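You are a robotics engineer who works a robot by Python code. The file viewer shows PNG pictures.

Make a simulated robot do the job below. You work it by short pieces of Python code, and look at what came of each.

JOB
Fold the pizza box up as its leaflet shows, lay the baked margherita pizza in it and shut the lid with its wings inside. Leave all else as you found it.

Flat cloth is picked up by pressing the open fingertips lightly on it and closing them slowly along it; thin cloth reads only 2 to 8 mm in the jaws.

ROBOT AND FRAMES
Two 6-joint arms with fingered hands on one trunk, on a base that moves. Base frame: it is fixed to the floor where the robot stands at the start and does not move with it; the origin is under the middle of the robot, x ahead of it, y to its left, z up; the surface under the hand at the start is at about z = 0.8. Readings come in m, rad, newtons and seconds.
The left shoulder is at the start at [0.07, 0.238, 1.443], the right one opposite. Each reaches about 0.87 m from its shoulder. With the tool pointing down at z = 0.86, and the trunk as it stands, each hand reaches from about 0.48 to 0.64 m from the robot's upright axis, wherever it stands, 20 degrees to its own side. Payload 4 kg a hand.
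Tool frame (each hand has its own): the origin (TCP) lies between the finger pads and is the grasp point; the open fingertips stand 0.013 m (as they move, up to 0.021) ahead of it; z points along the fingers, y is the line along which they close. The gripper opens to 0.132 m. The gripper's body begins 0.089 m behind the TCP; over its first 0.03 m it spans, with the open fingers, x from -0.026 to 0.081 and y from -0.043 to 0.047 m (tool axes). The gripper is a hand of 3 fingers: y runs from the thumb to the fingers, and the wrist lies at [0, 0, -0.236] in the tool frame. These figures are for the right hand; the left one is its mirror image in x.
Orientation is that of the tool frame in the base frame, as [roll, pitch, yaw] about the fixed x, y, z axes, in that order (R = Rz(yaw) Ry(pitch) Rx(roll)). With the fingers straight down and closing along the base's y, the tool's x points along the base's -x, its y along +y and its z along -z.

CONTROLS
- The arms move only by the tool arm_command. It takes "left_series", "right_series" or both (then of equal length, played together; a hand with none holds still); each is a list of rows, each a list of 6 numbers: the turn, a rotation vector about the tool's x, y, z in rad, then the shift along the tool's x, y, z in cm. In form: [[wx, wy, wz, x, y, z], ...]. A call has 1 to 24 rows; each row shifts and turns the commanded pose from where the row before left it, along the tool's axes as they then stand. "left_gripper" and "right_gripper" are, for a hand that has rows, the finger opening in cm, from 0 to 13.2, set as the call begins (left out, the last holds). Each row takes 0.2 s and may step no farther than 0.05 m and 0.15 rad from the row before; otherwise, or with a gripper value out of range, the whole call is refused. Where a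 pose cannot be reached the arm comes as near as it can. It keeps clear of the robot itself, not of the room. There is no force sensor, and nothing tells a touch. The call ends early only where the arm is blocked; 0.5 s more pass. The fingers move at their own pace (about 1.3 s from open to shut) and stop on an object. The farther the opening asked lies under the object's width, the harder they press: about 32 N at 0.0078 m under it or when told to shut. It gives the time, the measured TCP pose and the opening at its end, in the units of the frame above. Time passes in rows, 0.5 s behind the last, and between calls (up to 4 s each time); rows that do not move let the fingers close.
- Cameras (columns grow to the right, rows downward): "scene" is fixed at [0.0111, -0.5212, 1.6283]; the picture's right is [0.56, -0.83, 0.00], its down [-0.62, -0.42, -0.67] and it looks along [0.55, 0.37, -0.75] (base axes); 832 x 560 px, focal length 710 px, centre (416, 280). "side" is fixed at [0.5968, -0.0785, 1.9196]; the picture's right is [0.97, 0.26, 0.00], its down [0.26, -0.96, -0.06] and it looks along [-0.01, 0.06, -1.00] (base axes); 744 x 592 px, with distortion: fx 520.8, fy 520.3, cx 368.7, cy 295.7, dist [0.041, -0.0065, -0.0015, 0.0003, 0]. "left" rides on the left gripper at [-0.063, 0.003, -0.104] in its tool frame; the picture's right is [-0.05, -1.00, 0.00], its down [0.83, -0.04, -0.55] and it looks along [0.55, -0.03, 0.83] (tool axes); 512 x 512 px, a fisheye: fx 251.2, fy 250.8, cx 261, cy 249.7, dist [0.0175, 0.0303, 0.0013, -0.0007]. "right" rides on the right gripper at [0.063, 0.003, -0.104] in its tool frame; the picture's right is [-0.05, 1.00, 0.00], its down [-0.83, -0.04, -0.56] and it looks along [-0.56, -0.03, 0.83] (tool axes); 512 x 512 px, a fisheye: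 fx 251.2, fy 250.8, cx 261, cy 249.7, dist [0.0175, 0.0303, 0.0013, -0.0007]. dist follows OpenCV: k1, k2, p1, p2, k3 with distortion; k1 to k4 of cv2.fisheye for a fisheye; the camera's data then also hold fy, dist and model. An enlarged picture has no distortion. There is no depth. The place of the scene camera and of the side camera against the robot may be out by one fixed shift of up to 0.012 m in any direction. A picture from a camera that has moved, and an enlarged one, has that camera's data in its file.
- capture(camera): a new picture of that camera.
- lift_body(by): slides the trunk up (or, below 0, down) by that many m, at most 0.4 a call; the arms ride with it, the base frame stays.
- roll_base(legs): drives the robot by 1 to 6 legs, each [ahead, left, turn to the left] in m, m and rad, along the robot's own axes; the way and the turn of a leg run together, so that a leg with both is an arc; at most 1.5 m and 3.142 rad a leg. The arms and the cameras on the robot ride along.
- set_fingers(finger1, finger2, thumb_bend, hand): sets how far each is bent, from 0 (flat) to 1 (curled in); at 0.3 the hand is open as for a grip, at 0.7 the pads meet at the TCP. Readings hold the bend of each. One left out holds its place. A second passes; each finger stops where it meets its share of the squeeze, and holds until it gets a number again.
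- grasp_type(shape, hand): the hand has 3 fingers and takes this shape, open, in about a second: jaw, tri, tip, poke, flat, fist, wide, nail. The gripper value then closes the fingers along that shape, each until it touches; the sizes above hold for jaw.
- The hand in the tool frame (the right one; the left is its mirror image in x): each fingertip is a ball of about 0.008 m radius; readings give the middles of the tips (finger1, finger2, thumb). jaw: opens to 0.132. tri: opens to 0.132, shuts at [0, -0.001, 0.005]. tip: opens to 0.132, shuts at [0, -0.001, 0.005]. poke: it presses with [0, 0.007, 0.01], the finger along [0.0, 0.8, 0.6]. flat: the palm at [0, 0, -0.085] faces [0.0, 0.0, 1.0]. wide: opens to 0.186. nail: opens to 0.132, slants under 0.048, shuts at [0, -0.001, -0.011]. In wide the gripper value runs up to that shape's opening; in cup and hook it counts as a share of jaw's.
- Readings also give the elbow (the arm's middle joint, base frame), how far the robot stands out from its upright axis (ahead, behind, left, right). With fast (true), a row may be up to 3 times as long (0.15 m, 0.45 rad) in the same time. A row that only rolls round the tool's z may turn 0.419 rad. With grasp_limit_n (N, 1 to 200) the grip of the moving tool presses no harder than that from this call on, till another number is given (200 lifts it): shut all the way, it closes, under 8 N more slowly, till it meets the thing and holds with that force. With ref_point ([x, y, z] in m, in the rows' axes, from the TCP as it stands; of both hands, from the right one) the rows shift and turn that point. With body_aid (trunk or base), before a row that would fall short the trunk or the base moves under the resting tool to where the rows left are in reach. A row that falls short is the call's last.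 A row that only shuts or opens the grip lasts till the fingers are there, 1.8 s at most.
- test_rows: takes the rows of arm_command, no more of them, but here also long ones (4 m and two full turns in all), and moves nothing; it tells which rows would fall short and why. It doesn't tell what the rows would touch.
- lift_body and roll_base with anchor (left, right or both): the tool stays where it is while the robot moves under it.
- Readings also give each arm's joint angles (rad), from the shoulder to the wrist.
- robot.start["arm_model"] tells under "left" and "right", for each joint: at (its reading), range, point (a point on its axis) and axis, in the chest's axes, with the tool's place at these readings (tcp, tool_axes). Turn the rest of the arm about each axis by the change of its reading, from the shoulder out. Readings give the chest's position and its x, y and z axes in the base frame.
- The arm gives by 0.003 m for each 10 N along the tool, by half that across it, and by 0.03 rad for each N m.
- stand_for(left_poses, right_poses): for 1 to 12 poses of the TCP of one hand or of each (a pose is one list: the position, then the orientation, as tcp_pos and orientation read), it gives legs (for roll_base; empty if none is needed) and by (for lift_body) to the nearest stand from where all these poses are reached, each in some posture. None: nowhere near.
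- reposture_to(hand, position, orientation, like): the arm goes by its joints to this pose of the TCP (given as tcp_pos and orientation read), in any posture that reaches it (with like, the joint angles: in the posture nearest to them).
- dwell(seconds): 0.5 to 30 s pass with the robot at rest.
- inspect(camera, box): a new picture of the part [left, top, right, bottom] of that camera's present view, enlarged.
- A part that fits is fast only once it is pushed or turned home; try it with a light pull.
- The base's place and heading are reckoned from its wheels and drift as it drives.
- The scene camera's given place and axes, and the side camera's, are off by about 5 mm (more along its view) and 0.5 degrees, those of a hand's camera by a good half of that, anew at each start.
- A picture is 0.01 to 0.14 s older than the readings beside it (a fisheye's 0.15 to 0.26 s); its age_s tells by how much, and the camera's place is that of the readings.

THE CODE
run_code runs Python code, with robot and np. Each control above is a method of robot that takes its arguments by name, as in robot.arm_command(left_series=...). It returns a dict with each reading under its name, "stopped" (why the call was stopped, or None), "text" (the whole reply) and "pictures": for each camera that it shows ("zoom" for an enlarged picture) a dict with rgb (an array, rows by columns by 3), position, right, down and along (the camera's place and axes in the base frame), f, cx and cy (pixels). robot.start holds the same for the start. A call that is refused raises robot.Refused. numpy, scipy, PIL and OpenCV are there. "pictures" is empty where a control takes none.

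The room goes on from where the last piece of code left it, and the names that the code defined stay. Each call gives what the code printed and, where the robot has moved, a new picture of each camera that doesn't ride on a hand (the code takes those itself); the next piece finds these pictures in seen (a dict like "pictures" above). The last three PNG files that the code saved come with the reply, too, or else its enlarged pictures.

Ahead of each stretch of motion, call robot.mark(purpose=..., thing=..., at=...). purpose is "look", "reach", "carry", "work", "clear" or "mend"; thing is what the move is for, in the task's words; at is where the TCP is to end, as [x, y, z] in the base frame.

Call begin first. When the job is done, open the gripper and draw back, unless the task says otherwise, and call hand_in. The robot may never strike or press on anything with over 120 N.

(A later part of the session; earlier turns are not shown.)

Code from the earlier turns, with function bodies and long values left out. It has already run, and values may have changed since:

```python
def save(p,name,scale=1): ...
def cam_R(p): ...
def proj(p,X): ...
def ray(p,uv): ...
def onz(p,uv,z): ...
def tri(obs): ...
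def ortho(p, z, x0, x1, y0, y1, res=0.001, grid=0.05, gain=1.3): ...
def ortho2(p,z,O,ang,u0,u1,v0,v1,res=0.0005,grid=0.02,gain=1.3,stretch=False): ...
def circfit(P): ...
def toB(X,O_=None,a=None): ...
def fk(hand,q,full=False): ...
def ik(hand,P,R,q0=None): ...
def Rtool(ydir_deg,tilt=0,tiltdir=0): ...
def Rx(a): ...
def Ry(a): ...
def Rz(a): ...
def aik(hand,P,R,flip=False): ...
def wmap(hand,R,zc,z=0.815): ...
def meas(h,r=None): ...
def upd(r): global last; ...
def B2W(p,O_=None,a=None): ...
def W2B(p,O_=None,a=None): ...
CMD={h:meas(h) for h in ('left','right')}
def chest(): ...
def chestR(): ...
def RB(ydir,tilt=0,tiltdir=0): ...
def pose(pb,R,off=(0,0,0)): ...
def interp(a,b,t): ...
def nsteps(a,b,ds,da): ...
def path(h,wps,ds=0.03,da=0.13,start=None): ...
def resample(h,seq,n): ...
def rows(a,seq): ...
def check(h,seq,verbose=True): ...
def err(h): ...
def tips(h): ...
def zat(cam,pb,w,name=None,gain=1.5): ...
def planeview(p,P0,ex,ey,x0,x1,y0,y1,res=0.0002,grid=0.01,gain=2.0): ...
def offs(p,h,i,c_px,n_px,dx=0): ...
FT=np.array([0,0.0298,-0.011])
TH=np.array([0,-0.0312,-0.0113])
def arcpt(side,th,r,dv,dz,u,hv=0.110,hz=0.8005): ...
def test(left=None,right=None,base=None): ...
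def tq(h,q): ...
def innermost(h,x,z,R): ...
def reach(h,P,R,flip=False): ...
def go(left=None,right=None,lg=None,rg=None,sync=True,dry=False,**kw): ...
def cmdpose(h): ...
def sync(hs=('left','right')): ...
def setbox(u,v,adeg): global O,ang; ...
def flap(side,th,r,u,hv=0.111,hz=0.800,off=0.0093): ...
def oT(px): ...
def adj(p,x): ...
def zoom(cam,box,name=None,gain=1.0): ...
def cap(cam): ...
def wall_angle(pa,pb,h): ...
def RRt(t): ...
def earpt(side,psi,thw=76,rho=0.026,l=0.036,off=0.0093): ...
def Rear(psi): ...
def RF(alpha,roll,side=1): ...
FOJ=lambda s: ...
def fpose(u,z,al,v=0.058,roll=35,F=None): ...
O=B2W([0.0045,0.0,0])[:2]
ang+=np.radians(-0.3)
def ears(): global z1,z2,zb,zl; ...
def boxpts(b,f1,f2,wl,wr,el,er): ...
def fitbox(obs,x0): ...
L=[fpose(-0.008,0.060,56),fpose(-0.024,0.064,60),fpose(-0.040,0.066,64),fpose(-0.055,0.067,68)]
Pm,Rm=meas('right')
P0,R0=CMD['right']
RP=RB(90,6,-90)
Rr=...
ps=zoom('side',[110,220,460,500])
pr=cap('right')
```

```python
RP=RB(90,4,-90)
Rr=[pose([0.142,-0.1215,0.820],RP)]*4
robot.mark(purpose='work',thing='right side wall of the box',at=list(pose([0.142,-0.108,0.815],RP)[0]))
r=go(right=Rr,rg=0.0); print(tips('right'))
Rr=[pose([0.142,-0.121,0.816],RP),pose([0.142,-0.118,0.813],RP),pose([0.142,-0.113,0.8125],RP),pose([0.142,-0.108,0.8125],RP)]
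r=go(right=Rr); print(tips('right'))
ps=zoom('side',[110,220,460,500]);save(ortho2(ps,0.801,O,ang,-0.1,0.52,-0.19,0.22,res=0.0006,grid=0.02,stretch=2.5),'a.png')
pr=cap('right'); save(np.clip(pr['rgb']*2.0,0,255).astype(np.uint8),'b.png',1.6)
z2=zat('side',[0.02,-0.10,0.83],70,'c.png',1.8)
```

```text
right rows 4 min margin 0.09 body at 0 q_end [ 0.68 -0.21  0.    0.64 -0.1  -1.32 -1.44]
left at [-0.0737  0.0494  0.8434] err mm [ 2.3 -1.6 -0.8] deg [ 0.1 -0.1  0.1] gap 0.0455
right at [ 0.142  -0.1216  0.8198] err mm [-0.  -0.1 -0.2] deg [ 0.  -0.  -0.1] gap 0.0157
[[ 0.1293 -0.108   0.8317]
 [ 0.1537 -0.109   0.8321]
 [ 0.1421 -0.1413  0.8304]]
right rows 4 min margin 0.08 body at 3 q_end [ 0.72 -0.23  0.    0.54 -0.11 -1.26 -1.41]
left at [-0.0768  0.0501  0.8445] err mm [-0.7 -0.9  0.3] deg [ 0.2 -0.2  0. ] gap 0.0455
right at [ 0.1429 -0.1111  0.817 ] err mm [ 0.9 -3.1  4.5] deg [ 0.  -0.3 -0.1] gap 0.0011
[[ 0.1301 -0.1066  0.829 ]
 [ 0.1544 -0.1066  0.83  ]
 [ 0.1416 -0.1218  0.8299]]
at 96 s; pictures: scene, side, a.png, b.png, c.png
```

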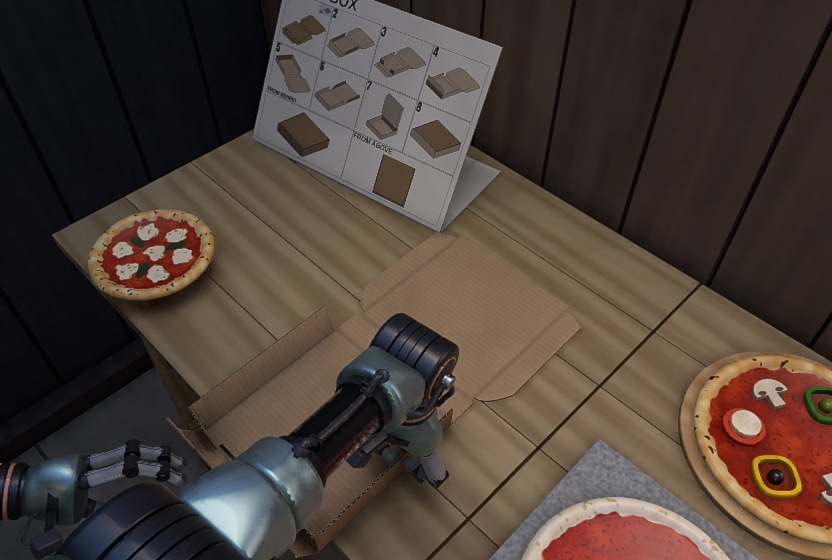

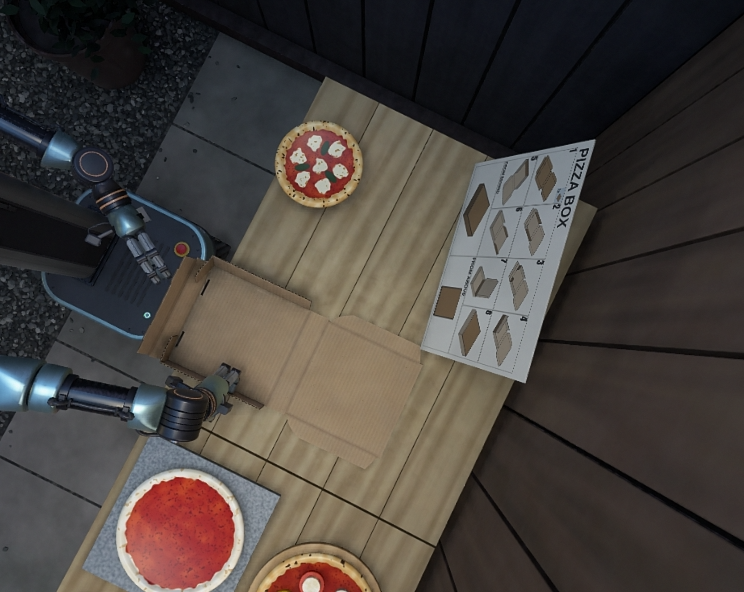

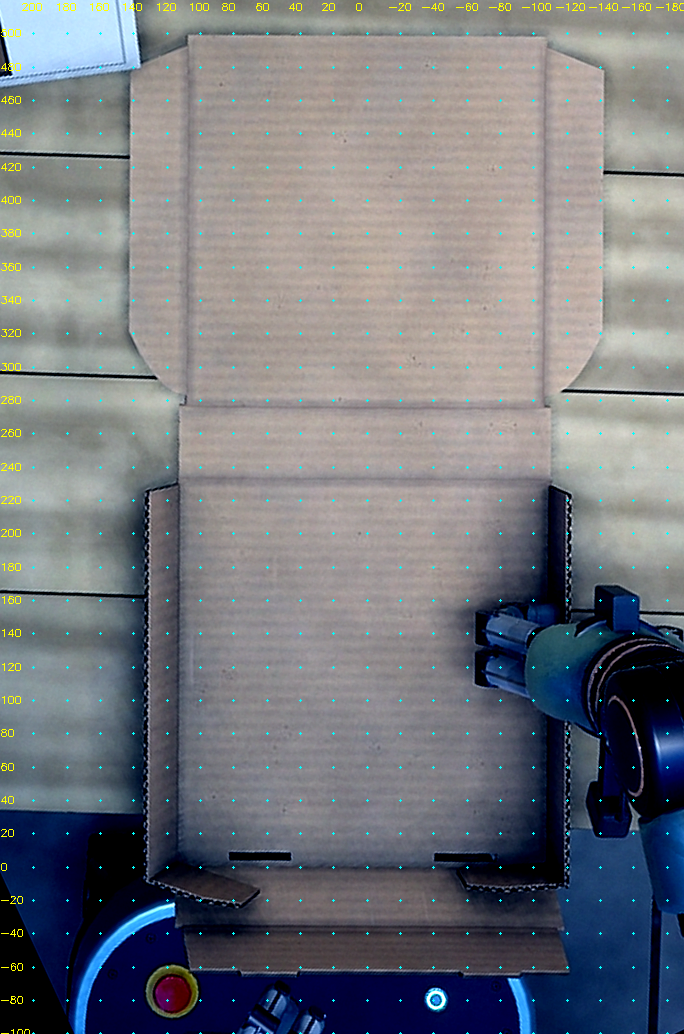

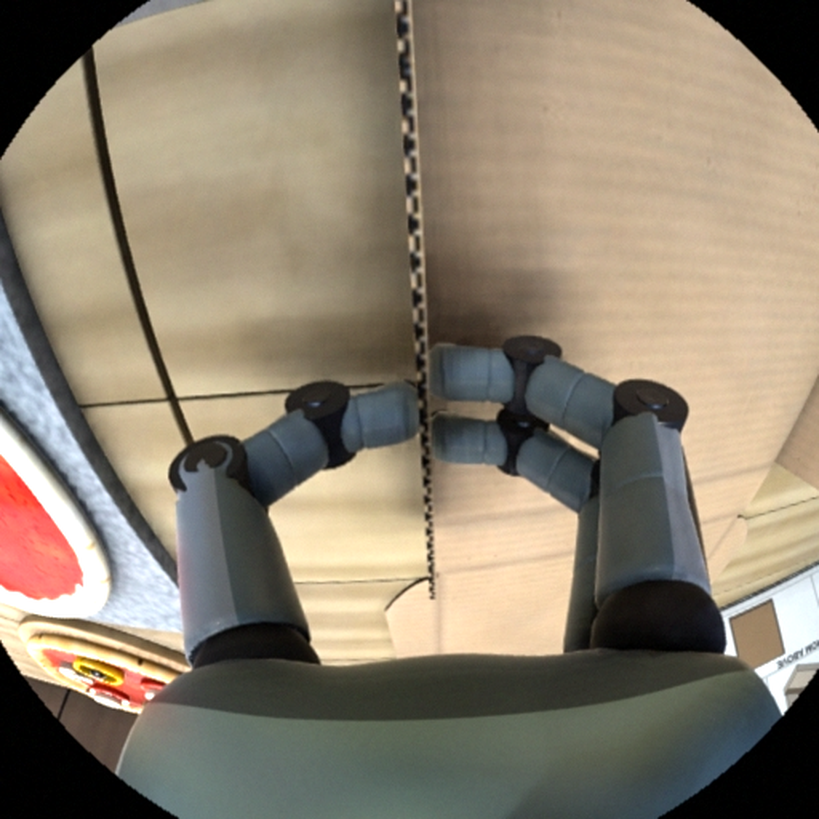

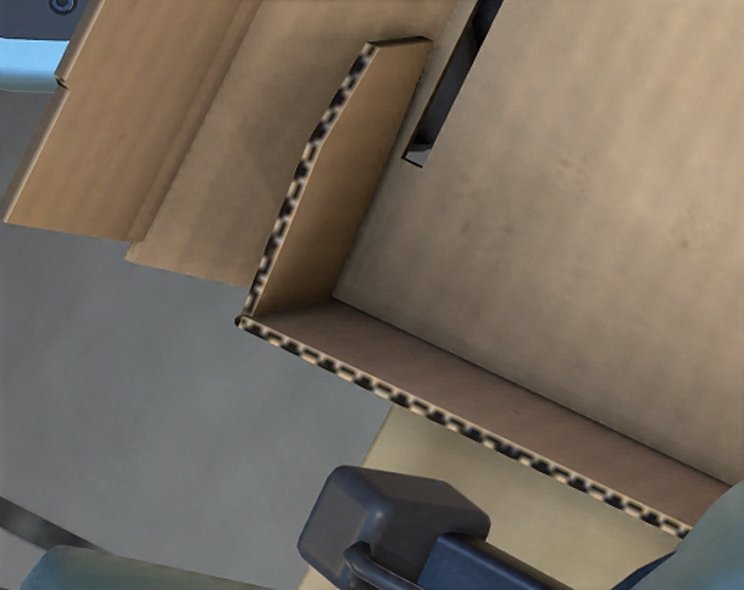

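```python
O=B2W([0.0005,0.0015,0])[:2]
FI=np.array([-0.012,0.029,0.005]); R68=RF(68,35)
P0,R0=CMD['right']
Rr=[(P0+Rz(ang)@np.array([0,0.002,-0.0015]),R0),(P0+Rz(ang)@np.array([0,0.004,-0.003]),R0)]
L=path('left',[pose([-0.062,0.115,0.86],R68,FI),pose([-0.035,0.152,0.845],R68,FI),pose([0.02,0.15,0.833],R68,FI),pose([0.02,0.117,0.834],R68,FI)+(0.009,)],ds=0.035)
robot.mark(purpose='mend',thing='left side wall of the box',at=list(L[-1][0]))
r=go(L,Rr,sync=False); print(tips('left'),tips('right'))
ears()
```

```text
left rows 11 min margin 0.15 body at 0 q_end [-0.27  0.11  0.    1.29  1.91 -0.64 -1.85]
right rows 11 min margin 0.02 stretch at 1 q_end [ 0.78 -0.23  0.    0.42 -0.1  -1.2  -1.4 ]
left at [0.0116 0.1336 0.8064] err mm [-0.1  3.9  0.3] deg [-0.1 -0.1  0.4] gap 0.0462
right at [ 0.1433 -0.1073  0.8171] err mm [ 1.8 -1.8  7.6] deg [-0.2 -0.5  0. ] gap 0.0015
[[0.0193 0.1217 0.8352]
 [0.0322 0.141  0.8302]
 [0.0024 0.1305 0.7754]] [[ 0.1305 -0.1027  0.829 ]
 [ 0.1548 -0.1026  0.8301]
 [ 0.142  -0.1179  0.83  ]]
at 99 s; pictures: scene, side, a.png, b.png, c.png
```

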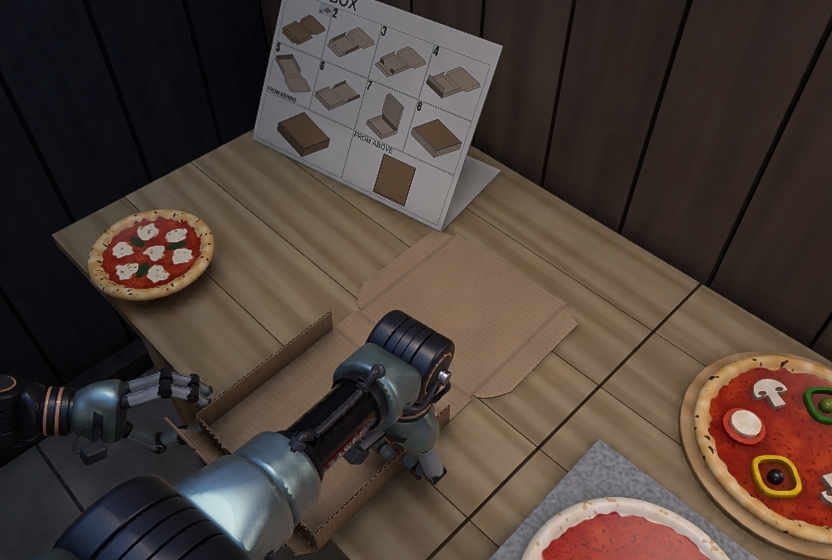

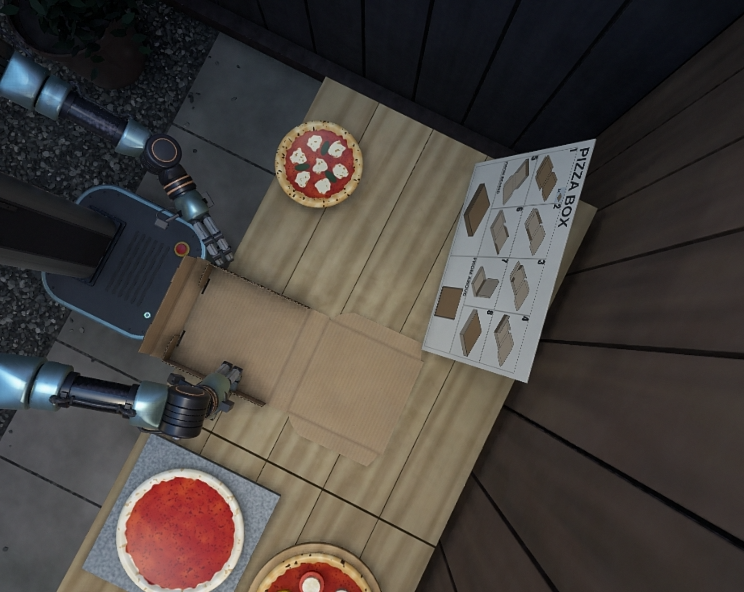

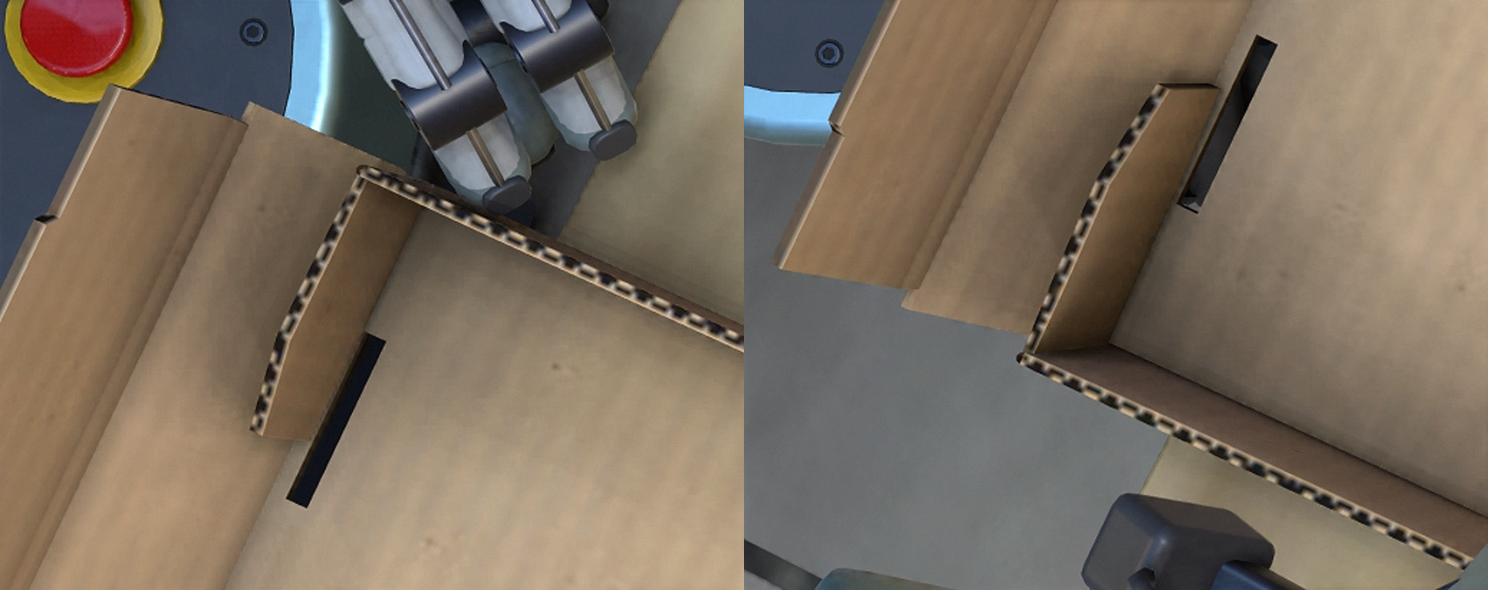

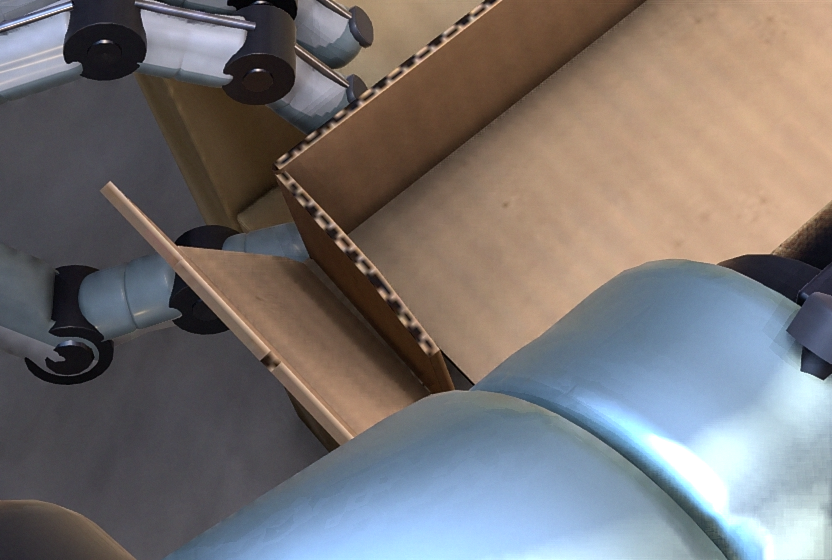

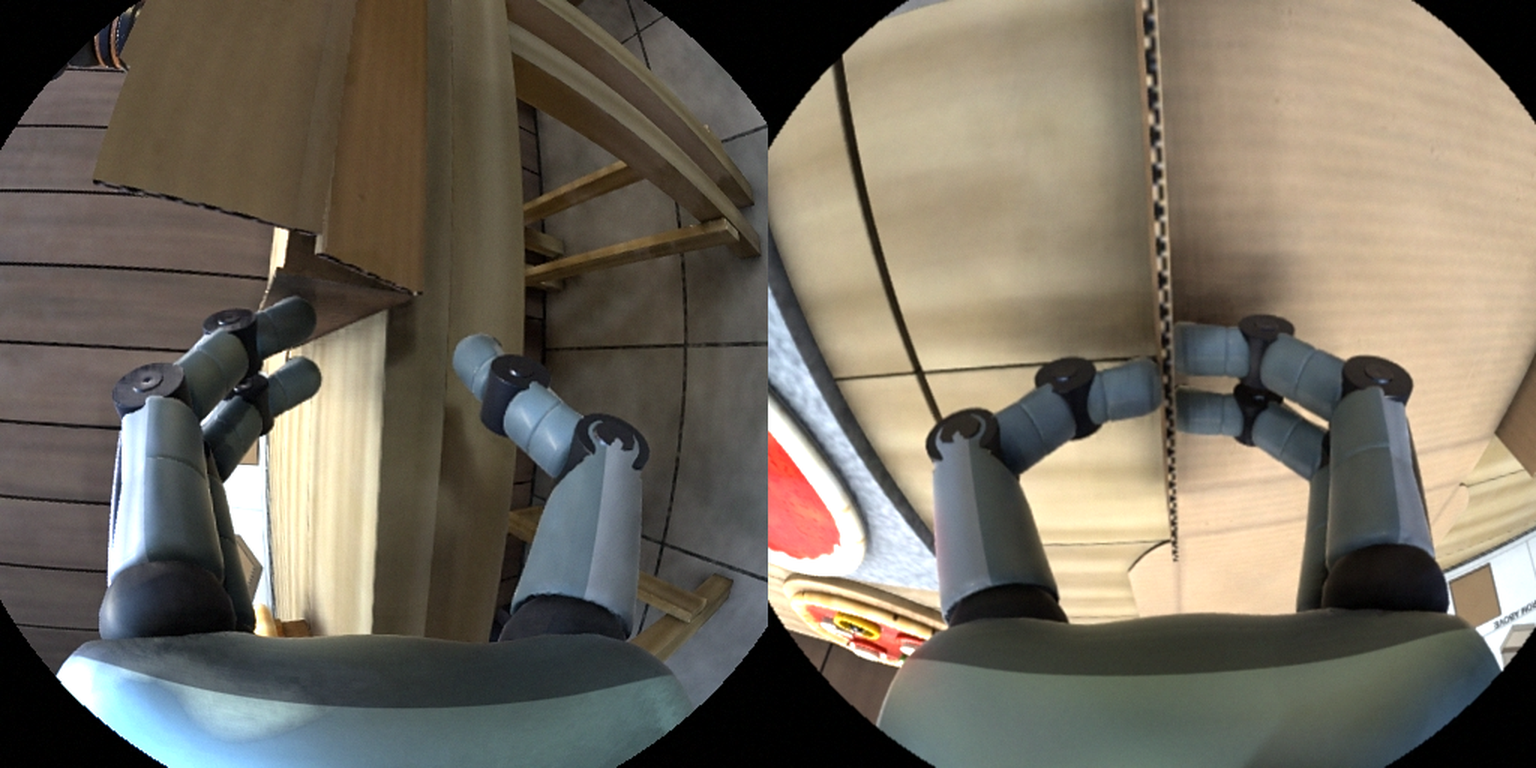

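```python
L=path('left',[pose([0.018,0.148,0.834],R68,FI),pose([-0.04,0.148,0.845],R68,FI),pose([-0.068,0.11,0.86],R68,FI),fpose(-0.054,0.067,70,0.055)],ds=0.032)
robot.mark(purpose='reach',thing='front wall of the box',at=list(L[-1][0]))
r=go(L); print(tips('left'),tips('right'))
ears()
ps=zoom('side',[110,220,460,500]);save(ortho2(ps,0.801,O,ang,-0.1,0.52,-0.19,0.22,res=0.0006,grid=0.02,stretch=2.5),'b.png')
save(ortho2(ps,0.843,O,ang,-0.06,0.26,-0.16,0.16,res=0.0004,grid=0.01,gain=1.5),'c.png')
```

```text
left rows 8 min margin 0.06 body at 7 q_end [-0.55 -0.12  0.    1.59  1.74 -0.62 -1.9 ]
left at [-0.0735  0.0457  0.8451] err mm [ 0.7 -2.3  1.6] deg [0.1 0.  0.2] gap 0.0453
right at [ 0.1436 -0.1069  0.8171] err mm [ 2.1 -1.4  7.6] deg [-0.1 -0.5  0. ] gap 0.001
[[-0.0655  0.033   0.8755]
 [-0.0536  0.053   0.8696]
 [-0.0817  0.0428  0.8138]] [[ 0.1308 -0.1024  0.829 ]
 [ 0.1551 -0.1023  0.8301]
 [ 0.1423 -0.1176  0.83  ]]
at 101 s; pictures: scene, side, a.png, b.png, c.png
```

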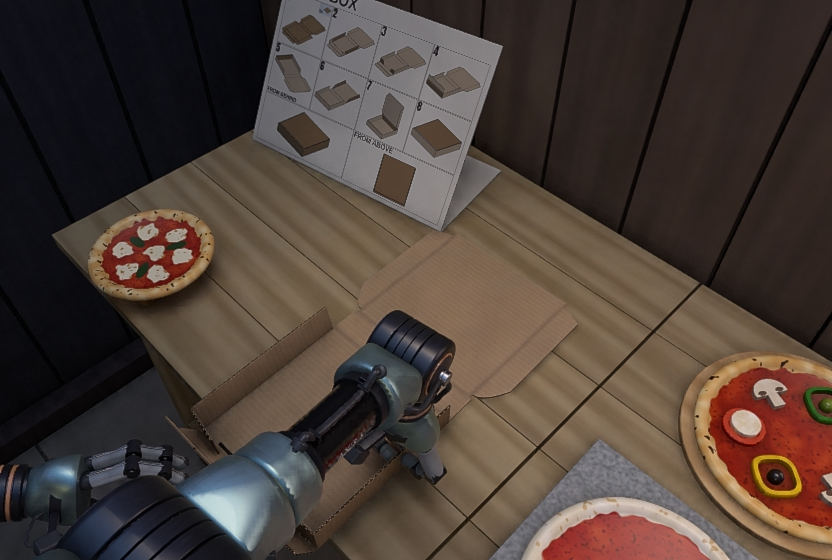

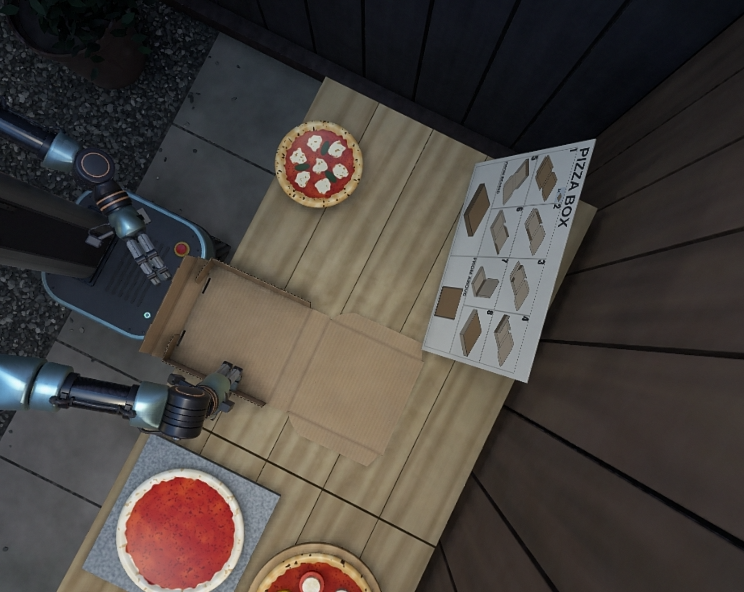

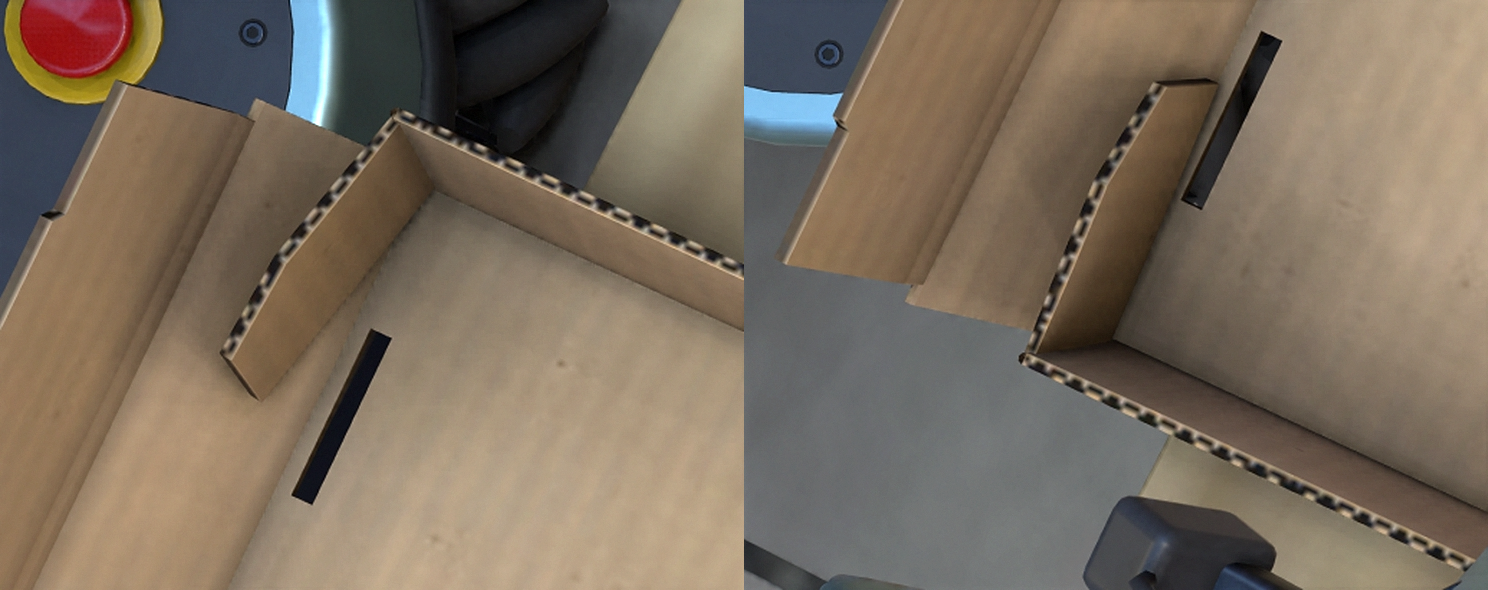

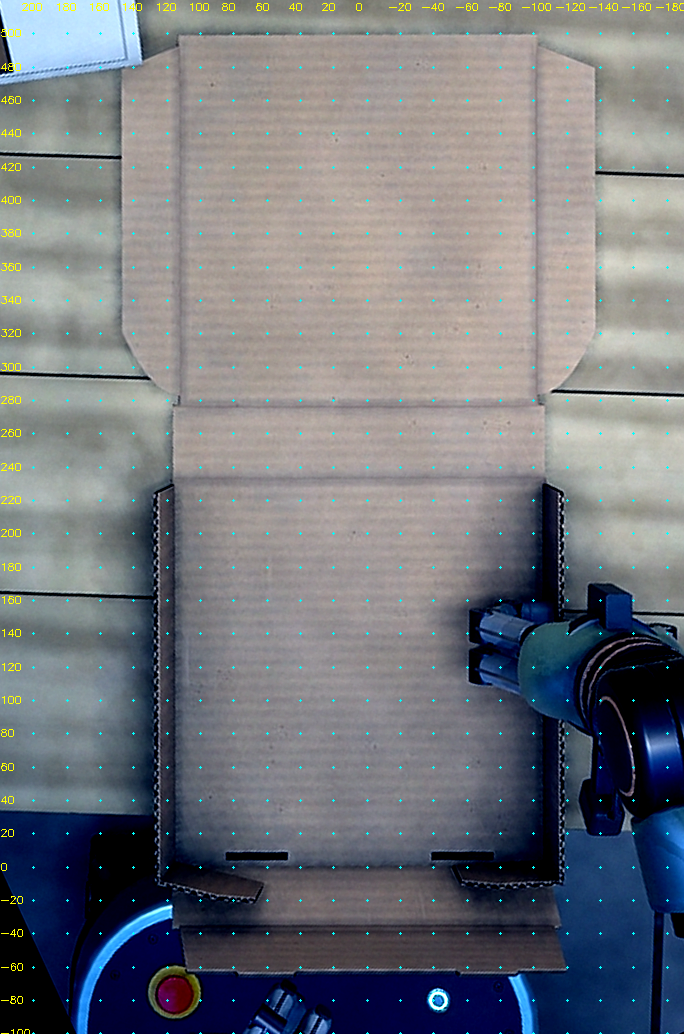

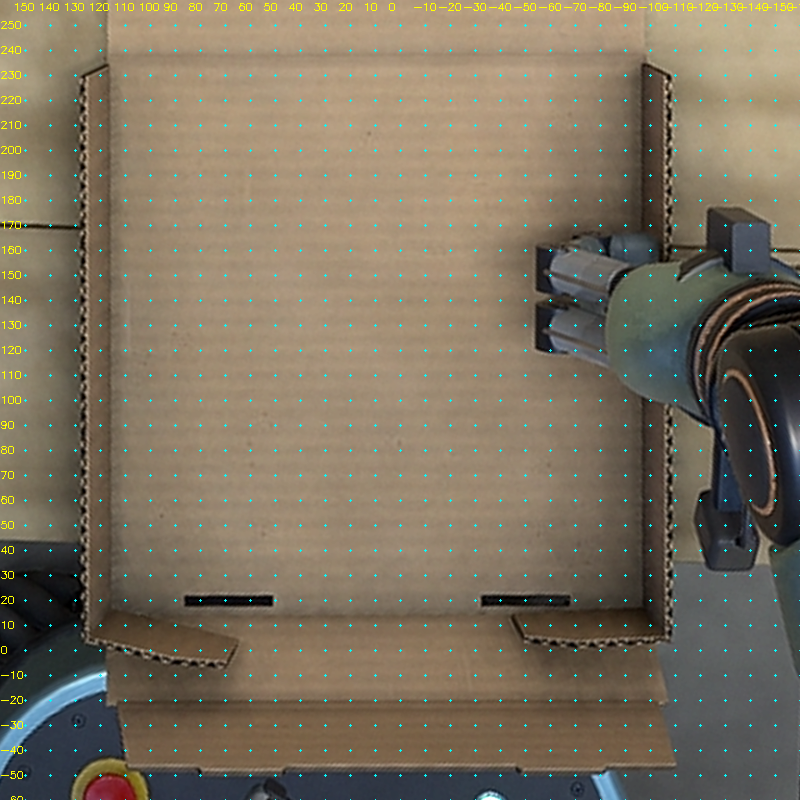

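```python
import inspect as _i
O=B2W([0.001,0.0045,0])[:2]
print(O,ang)
ears()
```

```text
[ 0.222  -0.1445] -0.1710422666954443
at 101 s; pictures: a.png, b.png, c.png
```

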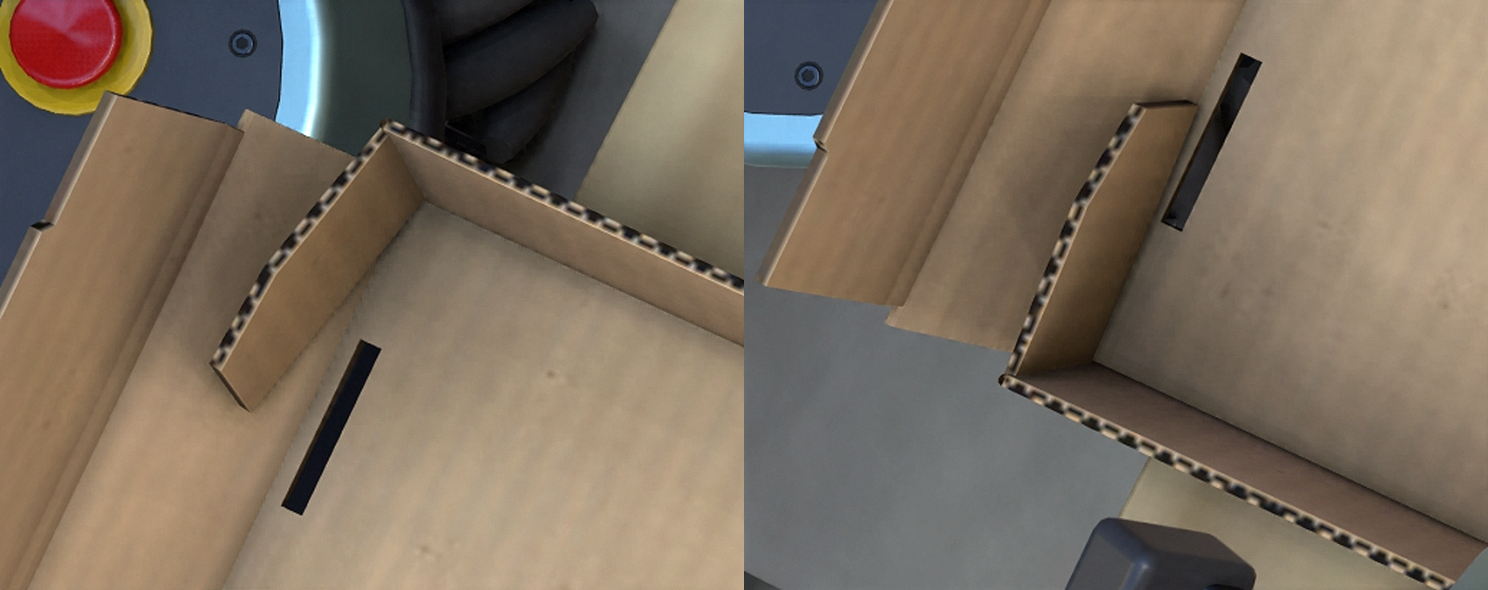

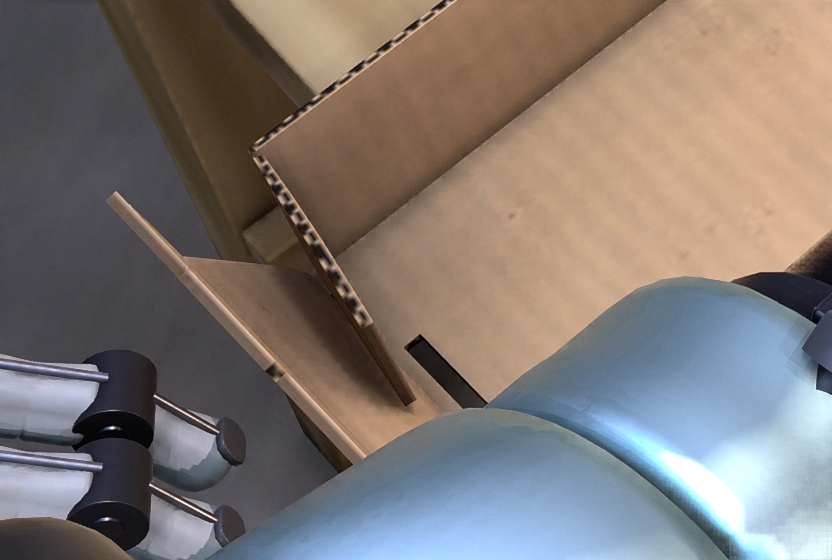

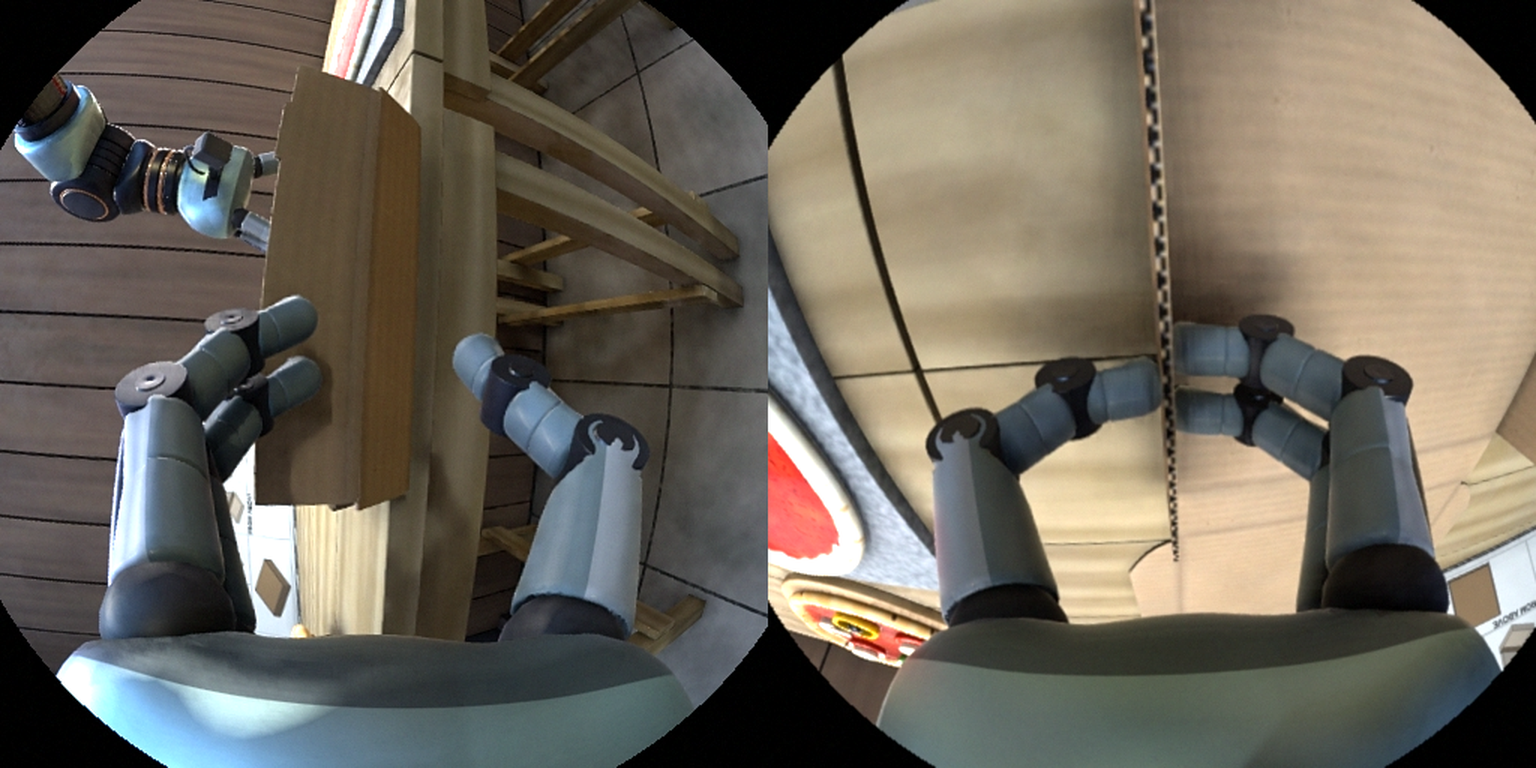

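```python
print(tips('left'), W2B(CMD['left'][0]))
w=[fpose(-0.036,0.072,72),fpose(-0.02,0.078,72),fpose(0.0,0.080,71),fpose(0.009,0.081,68)]
robot.mark(purpose='work',thing='front wall of the pizza box',at=list(map(float,w[-1][0])))
go(left=path('left',w,ds=0.012))
print(tips('left'))
ears()
```

```text
[[-0.0665  0.0285  0.8755]
 [-0.0546  0.0485  0.8696]
 [-0.0827  0.0383  0.8138]] [-0.0752  0.0435  0.8435]
left rows 7 min margin 0.08 body at 0 q_end [-0.42 -0.09  0.    1.59  1.51 -0.59 -1.59]
left at [-0.0129  0.0485  0.86  ] err mm [-0.8 -2.5  1.8] deg [-0.1 -0.3  0. ] gap 0.0452
right at [ 0.1426 -0.1112  0.8171] err mm [ 2.1 -1.2  7.6] deg [-0.  -0.5 -0. ] gap 0.001
[[-0.004   0.0358  0.8902]
 [ 0.0083  0.0559  0.885 ]
 [-0.022   0.0455  0.829 ]]
at 103 s; pictures: scene, side, a.png, b.png, c.png
```

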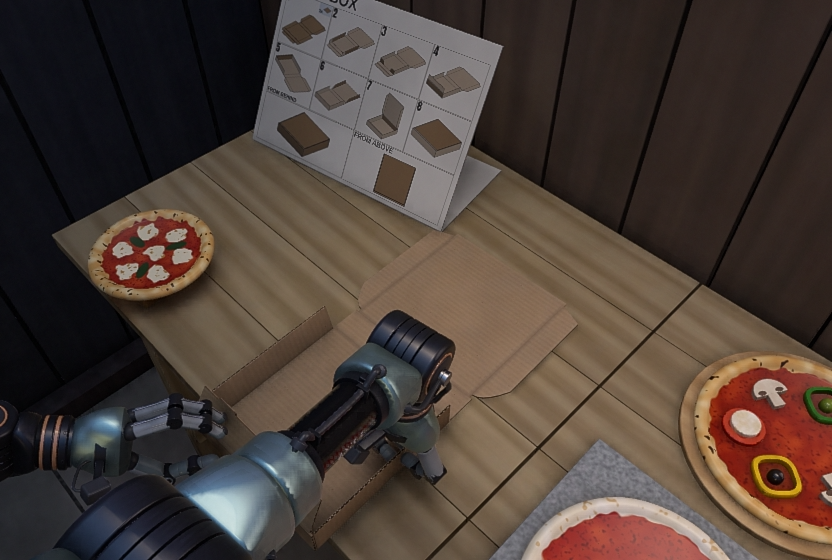

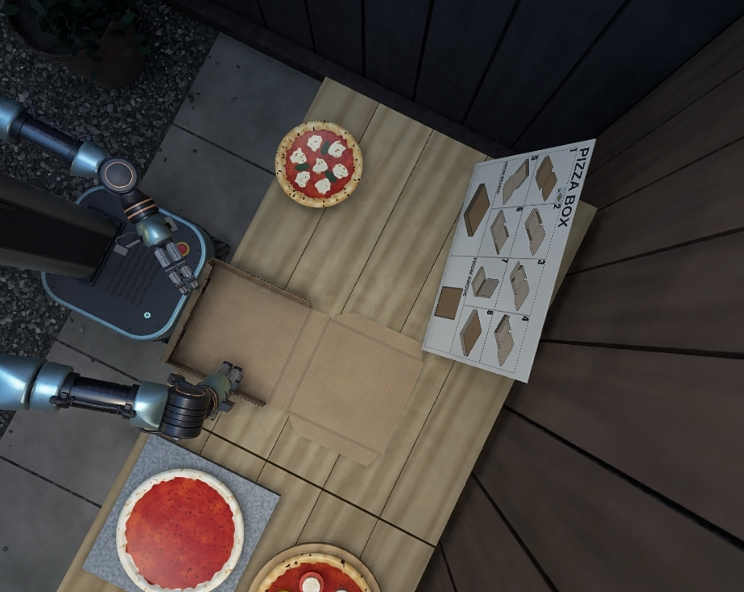

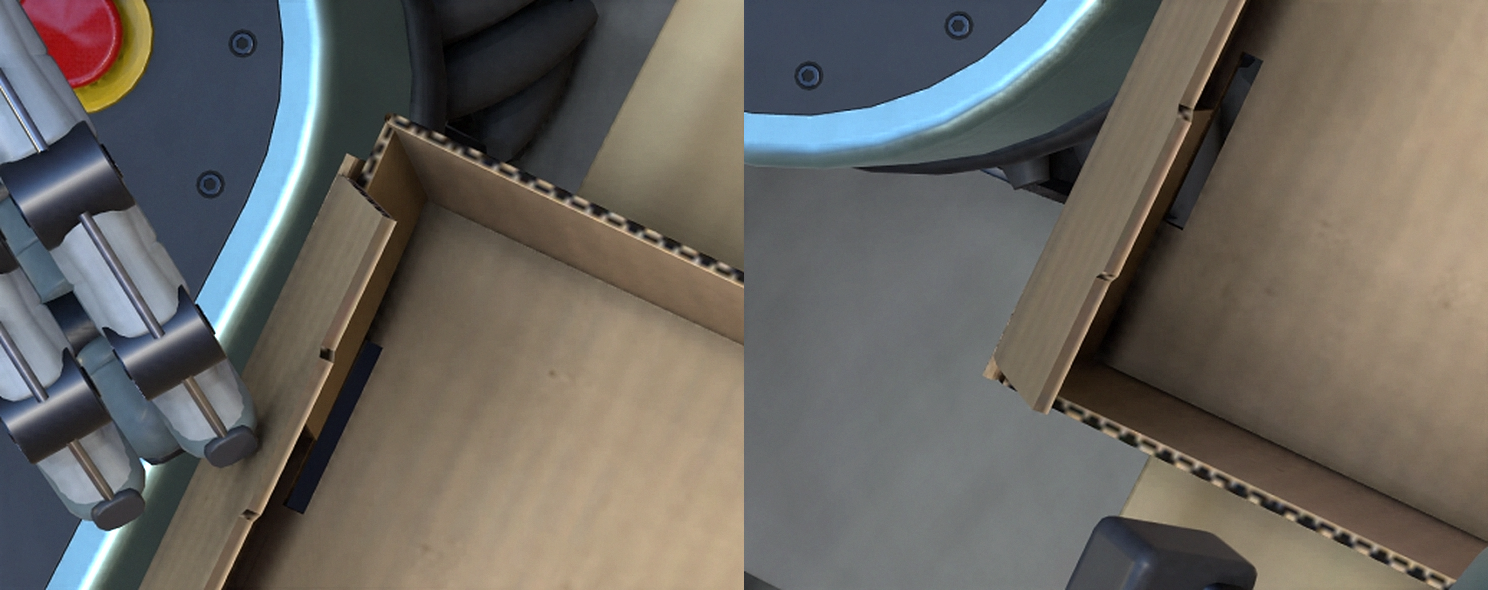

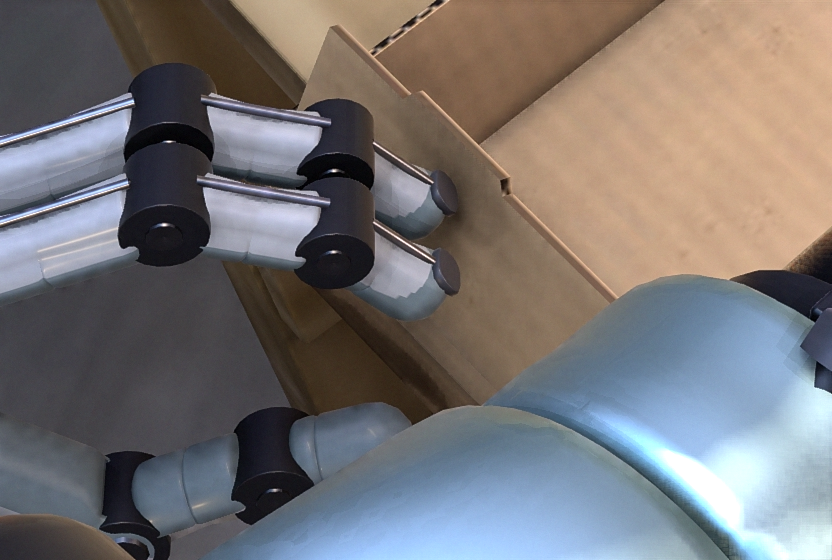

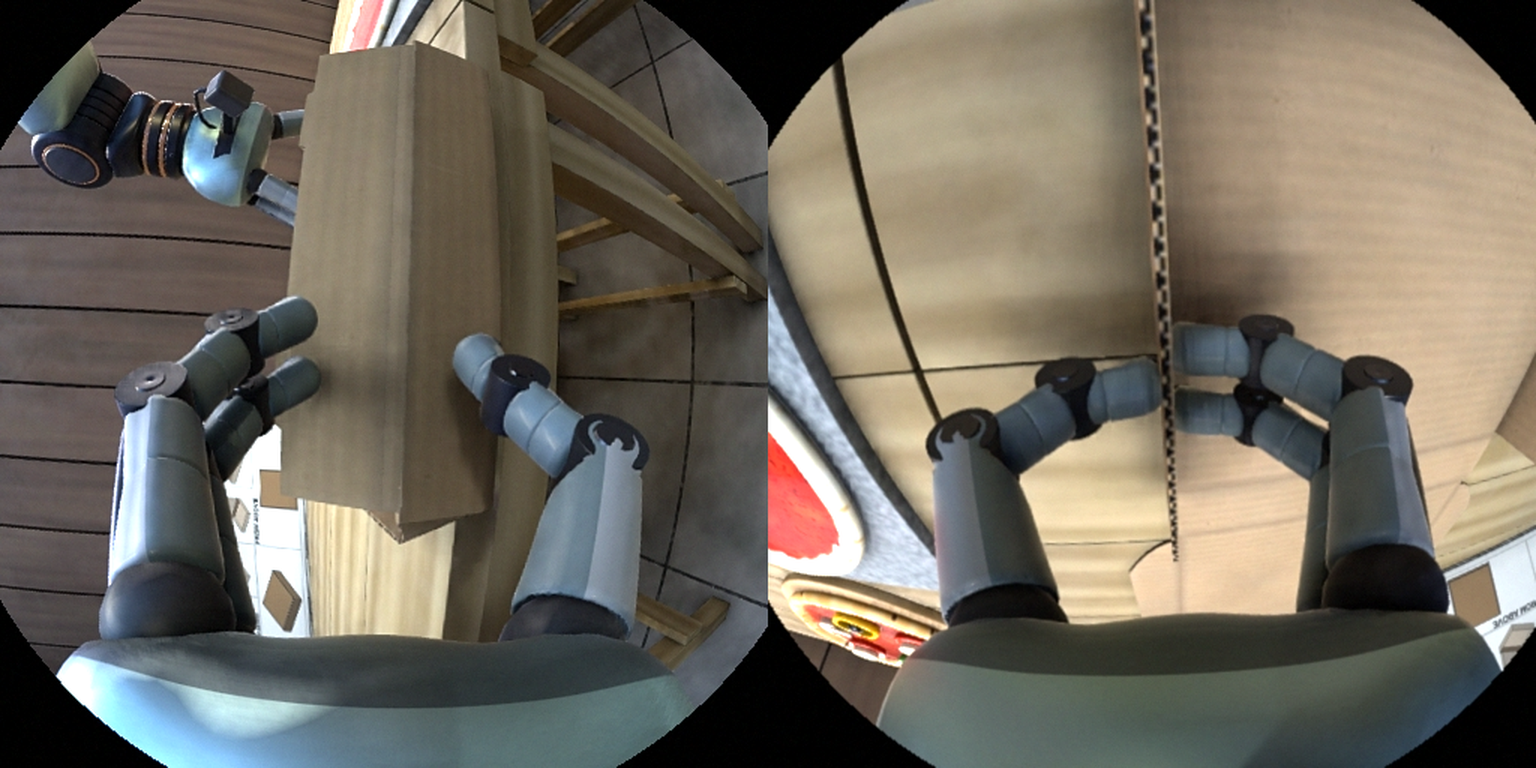

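```python
w=[fpose(0.019,0.075,63),fpose(0.027,0.066,56)]
robot.mark(purpose='work',thing='inner panel of the front wall',at=list(map(float,w[-1][0])))
go(left=path('left',w,ds=0.008))
print(tips('left'))
ears()
```

```text
left rows 4 min margin 0.09 body at 3 q_end [-0.36 -0.09  0.    1.64  1.07 -0.66 -1.06]
left at [0.0005 0.0494 0.8494] err mm [-1.2 -1.6  1.3] deg [ 0.2 -0.5  0.2] gap 0.0462
right at [ 0.1434 -0.1112  0.8163] err mm [ 2.9 -1.2  6.8] deg [-0.  -0.5 -0. ] gap 0.001
[[ 0.0154  0.0367  0.8771]
 [ 0.0276  0.0559  0.8699]
 [-0.0147  0.0465  0.8209]]
at 104 s; pictures: scene, side, a.png, b.png, c.png
```

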